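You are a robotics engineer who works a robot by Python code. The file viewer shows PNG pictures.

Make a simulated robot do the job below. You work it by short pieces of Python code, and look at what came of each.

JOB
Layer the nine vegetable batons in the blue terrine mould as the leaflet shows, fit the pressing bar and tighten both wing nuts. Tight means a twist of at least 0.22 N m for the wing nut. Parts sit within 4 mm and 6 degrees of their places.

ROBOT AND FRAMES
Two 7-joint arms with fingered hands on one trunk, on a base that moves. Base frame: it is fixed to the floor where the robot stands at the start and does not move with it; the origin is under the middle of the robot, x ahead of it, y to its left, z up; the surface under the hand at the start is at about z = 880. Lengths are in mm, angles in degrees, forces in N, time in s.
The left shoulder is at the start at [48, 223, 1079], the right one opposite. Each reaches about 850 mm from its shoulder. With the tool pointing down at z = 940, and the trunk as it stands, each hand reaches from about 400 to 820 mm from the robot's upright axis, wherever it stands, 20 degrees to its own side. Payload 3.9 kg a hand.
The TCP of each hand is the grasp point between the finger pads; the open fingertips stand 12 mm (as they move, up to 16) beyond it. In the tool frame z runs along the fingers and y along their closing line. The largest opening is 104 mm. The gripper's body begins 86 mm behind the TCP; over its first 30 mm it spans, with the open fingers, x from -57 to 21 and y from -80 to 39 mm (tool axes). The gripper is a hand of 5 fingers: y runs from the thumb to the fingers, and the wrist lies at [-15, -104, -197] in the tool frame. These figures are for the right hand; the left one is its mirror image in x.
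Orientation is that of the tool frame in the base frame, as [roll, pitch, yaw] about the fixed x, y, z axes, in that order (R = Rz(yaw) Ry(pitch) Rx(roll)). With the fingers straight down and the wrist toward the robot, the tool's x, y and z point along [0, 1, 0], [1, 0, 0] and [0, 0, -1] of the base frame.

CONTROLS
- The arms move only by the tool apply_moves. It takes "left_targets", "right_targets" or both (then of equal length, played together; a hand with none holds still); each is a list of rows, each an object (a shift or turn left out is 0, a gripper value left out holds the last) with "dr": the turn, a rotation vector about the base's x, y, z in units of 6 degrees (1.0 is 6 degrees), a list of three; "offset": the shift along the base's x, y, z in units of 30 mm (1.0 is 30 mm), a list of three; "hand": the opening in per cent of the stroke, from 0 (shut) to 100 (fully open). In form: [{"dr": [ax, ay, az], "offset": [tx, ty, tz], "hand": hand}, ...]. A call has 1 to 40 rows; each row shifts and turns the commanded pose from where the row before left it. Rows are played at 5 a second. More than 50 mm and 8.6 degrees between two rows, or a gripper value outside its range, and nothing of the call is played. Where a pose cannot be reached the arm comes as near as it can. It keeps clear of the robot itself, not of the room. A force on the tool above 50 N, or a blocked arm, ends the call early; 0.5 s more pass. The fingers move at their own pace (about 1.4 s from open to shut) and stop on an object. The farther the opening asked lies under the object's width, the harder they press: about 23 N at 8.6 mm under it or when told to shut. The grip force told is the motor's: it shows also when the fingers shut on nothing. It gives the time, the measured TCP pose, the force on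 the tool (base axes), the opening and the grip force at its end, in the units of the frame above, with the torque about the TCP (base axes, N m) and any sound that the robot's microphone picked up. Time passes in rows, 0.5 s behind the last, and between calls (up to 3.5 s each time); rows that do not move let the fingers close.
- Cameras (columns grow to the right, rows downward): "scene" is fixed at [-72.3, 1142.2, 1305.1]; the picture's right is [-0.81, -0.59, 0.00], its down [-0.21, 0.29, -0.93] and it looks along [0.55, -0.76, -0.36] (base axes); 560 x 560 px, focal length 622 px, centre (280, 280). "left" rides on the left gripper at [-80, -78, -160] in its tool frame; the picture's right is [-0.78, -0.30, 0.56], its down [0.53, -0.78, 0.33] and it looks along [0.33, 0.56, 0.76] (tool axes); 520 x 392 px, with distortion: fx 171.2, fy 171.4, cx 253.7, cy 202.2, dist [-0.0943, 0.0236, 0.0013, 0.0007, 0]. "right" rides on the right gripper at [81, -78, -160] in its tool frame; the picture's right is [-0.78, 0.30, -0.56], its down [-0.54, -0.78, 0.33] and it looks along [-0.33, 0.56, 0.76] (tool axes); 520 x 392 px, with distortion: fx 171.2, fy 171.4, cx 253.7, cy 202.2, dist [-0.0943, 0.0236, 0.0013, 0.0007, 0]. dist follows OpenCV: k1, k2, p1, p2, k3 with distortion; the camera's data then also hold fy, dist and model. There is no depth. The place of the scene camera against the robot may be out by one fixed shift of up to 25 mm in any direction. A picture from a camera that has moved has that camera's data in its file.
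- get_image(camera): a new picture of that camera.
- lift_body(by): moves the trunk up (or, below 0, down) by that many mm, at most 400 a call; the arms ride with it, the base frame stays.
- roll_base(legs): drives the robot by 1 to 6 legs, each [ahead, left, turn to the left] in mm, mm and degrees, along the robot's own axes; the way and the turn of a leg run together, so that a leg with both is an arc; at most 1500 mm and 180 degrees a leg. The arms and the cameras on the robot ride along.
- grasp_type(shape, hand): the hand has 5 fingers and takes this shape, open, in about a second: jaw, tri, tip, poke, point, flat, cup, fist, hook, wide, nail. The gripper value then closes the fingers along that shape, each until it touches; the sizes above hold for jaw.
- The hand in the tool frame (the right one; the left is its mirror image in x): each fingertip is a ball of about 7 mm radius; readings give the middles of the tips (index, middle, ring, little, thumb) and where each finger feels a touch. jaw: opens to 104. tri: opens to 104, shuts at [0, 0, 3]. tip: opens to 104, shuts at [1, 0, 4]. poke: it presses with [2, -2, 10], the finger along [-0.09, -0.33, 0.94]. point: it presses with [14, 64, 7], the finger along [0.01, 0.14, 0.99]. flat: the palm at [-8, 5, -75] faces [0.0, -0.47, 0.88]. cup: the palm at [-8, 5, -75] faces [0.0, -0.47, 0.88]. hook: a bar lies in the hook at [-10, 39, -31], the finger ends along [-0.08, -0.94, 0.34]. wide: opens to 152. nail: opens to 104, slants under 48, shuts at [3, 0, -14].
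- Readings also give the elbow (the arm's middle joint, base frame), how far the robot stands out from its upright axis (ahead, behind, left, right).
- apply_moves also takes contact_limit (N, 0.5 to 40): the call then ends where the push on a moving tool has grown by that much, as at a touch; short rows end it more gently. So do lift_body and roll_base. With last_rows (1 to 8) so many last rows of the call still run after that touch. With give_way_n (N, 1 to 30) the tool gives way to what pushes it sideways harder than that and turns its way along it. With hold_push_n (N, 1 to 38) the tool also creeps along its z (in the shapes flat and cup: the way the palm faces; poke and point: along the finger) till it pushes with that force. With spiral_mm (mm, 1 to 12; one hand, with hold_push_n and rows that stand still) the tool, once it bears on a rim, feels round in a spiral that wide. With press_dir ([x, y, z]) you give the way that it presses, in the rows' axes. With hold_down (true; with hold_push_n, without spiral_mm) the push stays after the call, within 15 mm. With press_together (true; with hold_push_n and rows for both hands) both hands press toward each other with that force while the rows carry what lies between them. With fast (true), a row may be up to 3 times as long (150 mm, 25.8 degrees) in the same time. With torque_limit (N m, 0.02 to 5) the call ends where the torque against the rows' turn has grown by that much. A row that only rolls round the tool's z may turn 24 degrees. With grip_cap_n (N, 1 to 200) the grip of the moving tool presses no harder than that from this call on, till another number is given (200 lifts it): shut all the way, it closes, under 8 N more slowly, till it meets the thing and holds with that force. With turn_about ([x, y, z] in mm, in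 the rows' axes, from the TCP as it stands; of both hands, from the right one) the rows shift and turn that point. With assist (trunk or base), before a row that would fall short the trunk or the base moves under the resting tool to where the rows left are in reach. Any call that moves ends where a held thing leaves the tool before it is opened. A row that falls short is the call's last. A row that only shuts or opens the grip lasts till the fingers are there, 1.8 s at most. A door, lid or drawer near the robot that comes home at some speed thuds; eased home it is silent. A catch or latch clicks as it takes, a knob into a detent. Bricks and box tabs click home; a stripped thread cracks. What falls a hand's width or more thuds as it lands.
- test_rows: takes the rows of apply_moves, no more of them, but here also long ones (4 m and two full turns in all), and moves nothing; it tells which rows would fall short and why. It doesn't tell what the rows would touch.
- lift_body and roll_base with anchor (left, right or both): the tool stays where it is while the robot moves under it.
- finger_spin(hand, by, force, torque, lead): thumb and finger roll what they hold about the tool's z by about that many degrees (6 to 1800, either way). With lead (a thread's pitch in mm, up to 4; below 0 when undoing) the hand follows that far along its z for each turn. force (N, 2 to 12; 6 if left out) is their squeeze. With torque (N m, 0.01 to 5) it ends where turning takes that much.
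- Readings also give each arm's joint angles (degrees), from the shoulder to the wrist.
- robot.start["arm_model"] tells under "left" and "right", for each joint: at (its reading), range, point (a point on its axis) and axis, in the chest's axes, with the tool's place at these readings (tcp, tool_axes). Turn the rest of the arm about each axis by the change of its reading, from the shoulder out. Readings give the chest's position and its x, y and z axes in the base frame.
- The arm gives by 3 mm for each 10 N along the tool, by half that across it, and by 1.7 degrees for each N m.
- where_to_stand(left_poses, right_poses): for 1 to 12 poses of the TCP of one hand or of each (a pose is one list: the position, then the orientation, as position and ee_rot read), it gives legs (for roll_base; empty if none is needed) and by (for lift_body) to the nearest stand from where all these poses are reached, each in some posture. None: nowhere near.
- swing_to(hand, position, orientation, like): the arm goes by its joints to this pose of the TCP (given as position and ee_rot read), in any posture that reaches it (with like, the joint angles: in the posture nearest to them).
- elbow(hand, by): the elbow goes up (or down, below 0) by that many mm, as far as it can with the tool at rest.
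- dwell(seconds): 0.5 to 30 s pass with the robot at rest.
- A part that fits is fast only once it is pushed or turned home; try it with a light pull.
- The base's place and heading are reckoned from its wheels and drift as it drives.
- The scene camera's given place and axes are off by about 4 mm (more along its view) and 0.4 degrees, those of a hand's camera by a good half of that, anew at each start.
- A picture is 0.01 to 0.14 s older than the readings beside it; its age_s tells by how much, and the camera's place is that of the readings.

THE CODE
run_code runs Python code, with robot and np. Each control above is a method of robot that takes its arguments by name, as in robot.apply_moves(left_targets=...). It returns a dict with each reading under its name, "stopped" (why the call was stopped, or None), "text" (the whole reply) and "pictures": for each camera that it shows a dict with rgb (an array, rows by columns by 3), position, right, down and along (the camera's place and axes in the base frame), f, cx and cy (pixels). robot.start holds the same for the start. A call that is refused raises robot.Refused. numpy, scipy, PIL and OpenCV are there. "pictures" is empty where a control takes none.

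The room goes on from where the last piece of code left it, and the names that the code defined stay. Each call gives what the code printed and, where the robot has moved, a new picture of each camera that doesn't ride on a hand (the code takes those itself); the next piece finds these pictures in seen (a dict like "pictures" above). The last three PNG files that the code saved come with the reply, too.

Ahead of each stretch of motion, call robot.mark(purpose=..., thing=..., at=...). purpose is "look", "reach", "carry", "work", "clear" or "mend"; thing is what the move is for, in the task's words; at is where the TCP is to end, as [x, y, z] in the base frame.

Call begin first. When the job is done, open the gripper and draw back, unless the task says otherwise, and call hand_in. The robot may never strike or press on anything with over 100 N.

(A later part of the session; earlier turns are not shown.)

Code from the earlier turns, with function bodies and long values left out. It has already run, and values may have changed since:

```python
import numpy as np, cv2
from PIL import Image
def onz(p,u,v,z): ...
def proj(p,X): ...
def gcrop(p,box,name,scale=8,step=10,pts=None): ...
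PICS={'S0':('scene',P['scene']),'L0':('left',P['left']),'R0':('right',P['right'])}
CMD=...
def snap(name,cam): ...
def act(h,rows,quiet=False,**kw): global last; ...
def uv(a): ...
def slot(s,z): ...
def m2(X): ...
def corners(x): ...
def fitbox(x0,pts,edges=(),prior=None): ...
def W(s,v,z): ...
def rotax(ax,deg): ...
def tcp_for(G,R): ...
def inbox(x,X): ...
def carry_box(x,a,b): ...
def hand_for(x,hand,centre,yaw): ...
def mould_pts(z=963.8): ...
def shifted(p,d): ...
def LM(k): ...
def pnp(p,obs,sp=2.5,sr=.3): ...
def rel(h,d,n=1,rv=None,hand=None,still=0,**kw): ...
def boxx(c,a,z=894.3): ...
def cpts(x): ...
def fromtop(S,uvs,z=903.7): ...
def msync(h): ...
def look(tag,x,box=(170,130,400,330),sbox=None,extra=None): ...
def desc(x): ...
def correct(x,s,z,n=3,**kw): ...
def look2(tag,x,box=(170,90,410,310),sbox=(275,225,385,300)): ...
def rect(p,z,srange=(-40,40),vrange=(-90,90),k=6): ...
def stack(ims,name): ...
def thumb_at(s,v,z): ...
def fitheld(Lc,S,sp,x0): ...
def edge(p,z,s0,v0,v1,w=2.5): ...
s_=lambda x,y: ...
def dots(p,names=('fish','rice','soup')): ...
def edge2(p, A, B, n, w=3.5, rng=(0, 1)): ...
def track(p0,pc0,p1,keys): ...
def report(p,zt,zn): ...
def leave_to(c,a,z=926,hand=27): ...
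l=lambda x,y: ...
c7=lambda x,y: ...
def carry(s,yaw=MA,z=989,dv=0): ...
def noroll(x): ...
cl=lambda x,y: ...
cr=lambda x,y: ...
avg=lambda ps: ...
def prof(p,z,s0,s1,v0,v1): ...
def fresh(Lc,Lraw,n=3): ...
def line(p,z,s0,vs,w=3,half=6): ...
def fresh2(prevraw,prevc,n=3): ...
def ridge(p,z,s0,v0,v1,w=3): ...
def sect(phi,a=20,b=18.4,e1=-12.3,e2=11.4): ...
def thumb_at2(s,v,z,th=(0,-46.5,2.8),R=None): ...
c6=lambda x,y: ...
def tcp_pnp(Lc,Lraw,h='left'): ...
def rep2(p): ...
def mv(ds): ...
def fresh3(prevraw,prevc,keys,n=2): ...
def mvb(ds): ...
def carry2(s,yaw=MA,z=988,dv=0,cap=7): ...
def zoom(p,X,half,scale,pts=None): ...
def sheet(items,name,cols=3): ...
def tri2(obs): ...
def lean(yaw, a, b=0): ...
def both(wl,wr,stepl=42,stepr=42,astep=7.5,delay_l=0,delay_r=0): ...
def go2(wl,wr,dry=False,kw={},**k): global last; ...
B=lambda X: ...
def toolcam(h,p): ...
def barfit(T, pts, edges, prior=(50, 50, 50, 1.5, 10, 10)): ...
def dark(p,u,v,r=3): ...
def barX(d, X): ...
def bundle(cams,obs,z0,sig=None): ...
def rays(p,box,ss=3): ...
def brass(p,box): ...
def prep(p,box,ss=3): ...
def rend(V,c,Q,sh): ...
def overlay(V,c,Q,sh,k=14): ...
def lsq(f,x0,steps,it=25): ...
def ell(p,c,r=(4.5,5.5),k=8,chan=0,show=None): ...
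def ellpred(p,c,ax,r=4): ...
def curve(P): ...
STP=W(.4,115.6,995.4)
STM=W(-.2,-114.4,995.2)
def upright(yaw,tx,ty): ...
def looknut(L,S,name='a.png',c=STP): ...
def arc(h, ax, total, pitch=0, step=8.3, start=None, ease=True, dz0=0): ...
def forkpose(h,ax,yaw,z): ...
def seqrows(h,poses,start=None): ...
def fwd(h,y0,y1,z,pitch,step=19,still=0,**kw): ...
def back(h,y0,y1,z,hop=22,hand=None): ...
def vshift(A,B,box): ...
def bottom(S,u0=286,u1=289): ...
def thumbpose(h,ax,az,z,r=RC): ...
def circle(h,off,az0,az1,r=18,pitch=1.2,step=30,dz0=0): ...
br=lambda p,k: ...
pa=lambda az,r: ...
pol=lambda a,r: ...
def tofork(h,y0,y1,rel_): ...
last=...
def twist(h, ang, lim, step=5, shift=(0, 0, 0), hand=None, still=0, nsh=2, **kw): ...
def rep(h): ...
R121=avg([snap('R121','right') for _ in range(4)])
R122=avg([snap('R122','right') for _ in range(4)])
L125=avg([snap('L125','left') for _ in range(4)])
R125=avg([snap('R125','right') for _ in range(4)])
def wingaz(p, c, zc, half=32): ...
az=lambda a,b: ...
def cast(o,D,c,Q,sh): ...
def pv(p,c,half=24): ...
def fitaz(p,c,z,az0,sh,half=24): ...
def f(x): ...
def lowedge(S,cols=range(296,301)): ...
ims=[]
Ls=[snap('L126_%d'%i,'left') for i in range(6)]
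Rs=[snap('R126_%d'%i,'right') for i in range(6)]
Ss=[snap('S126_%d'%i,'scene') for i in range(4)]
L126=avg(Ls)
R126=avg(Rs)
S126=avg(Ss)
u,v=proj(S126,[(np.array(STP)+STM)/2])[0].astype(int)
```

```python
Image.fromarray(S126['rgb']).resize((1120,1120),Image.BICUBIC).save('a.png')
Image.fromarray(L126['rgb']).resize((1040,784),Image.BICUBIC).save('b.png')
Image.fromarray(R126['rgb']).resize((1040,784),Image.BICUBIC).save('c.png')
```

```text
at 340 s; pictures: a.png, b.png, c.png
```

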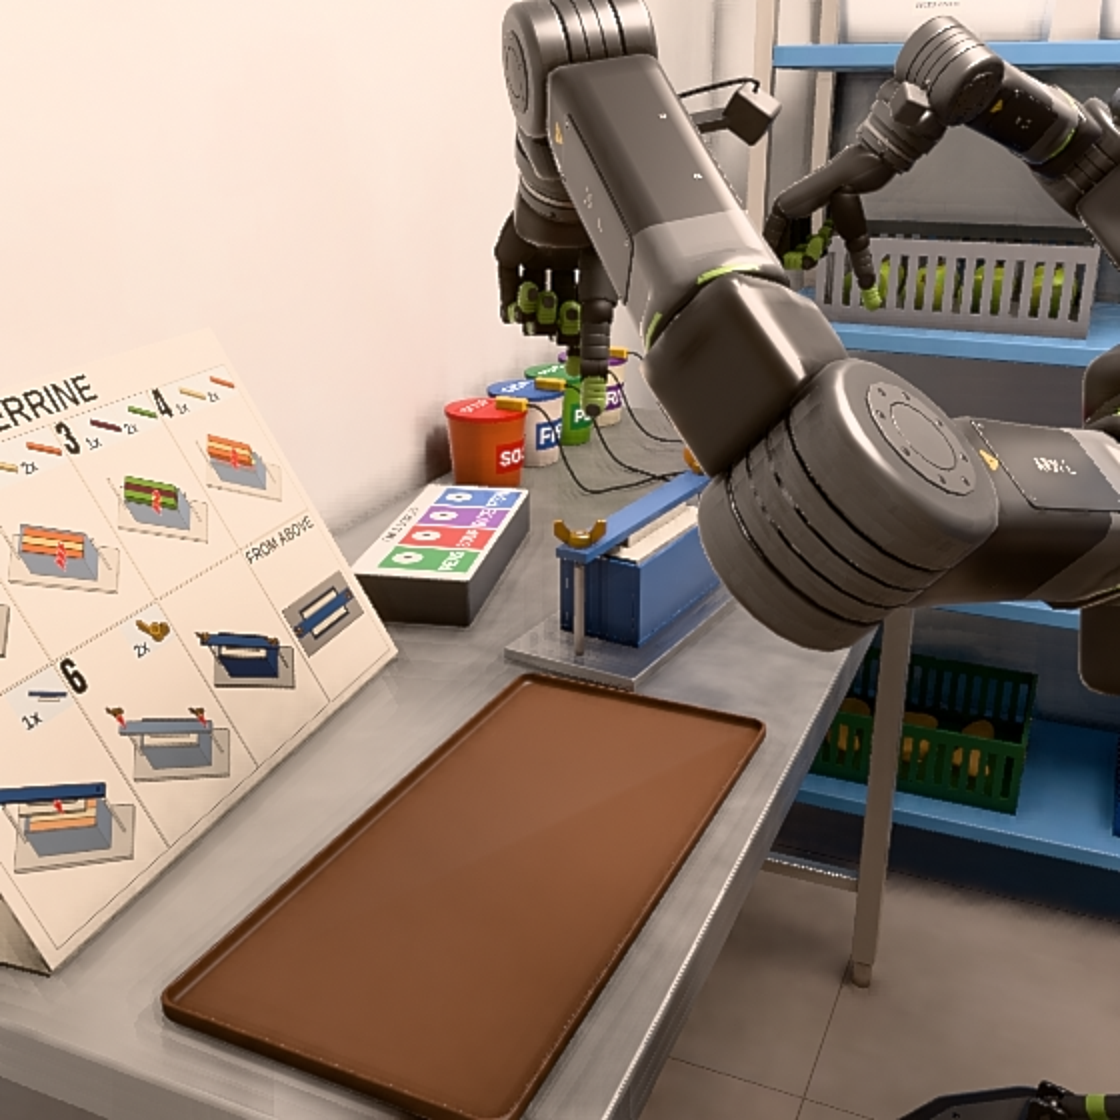

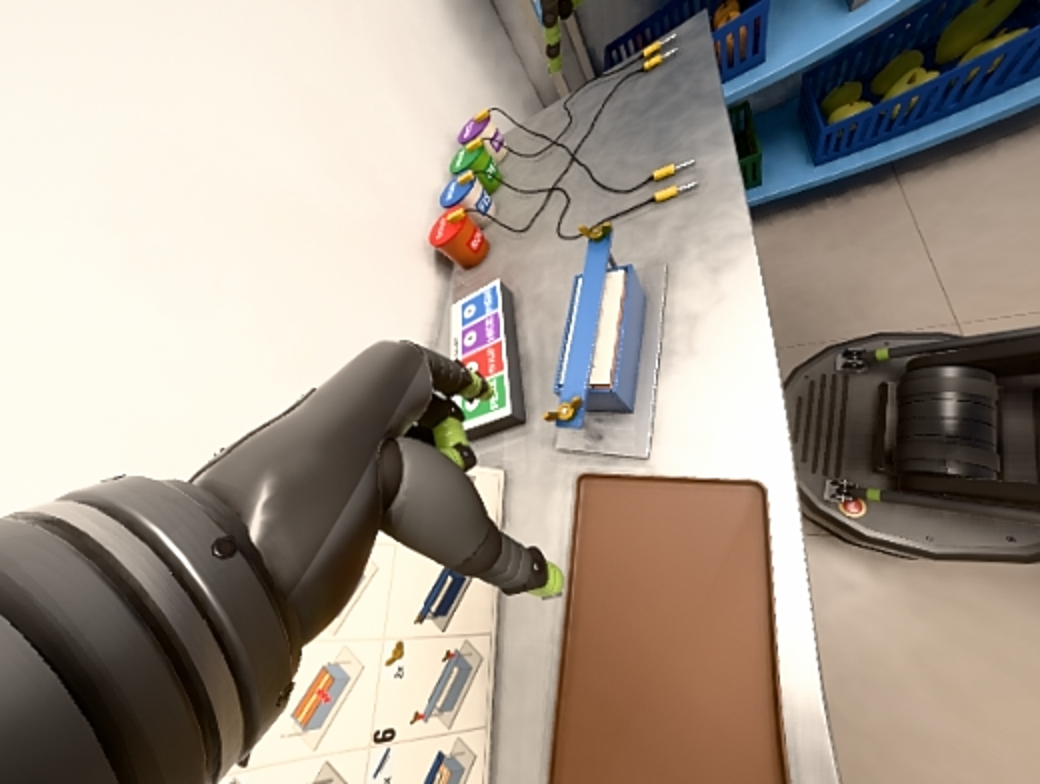

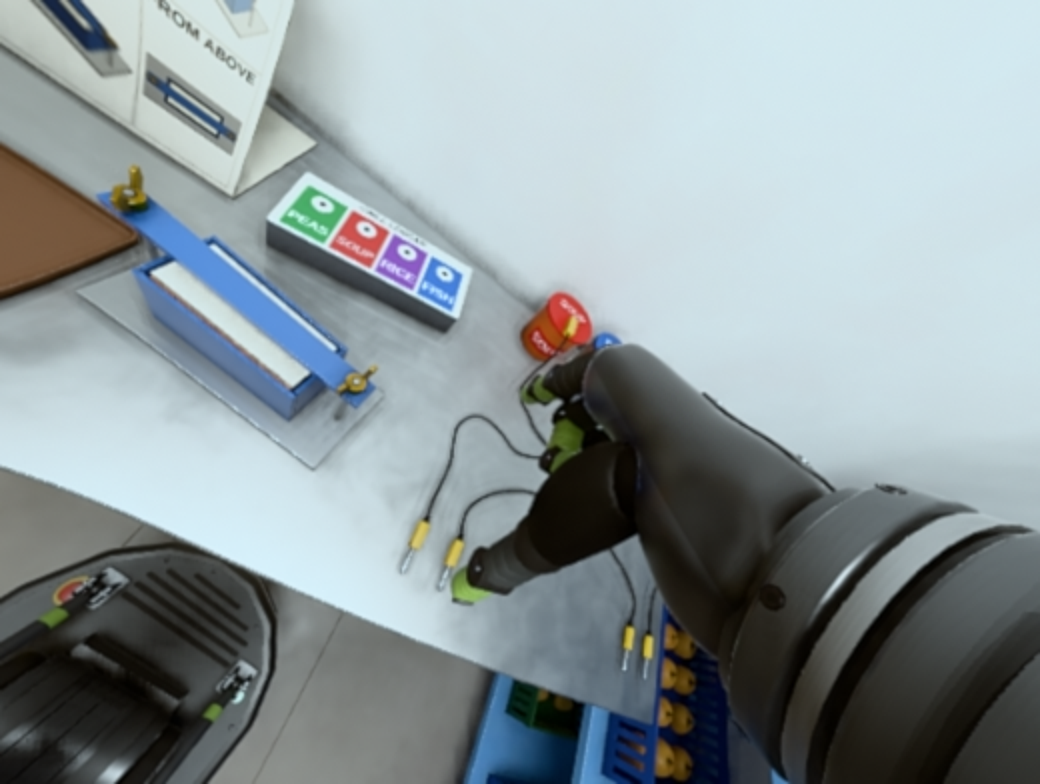

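Request:
hand_in()

```text
Handed in.
```

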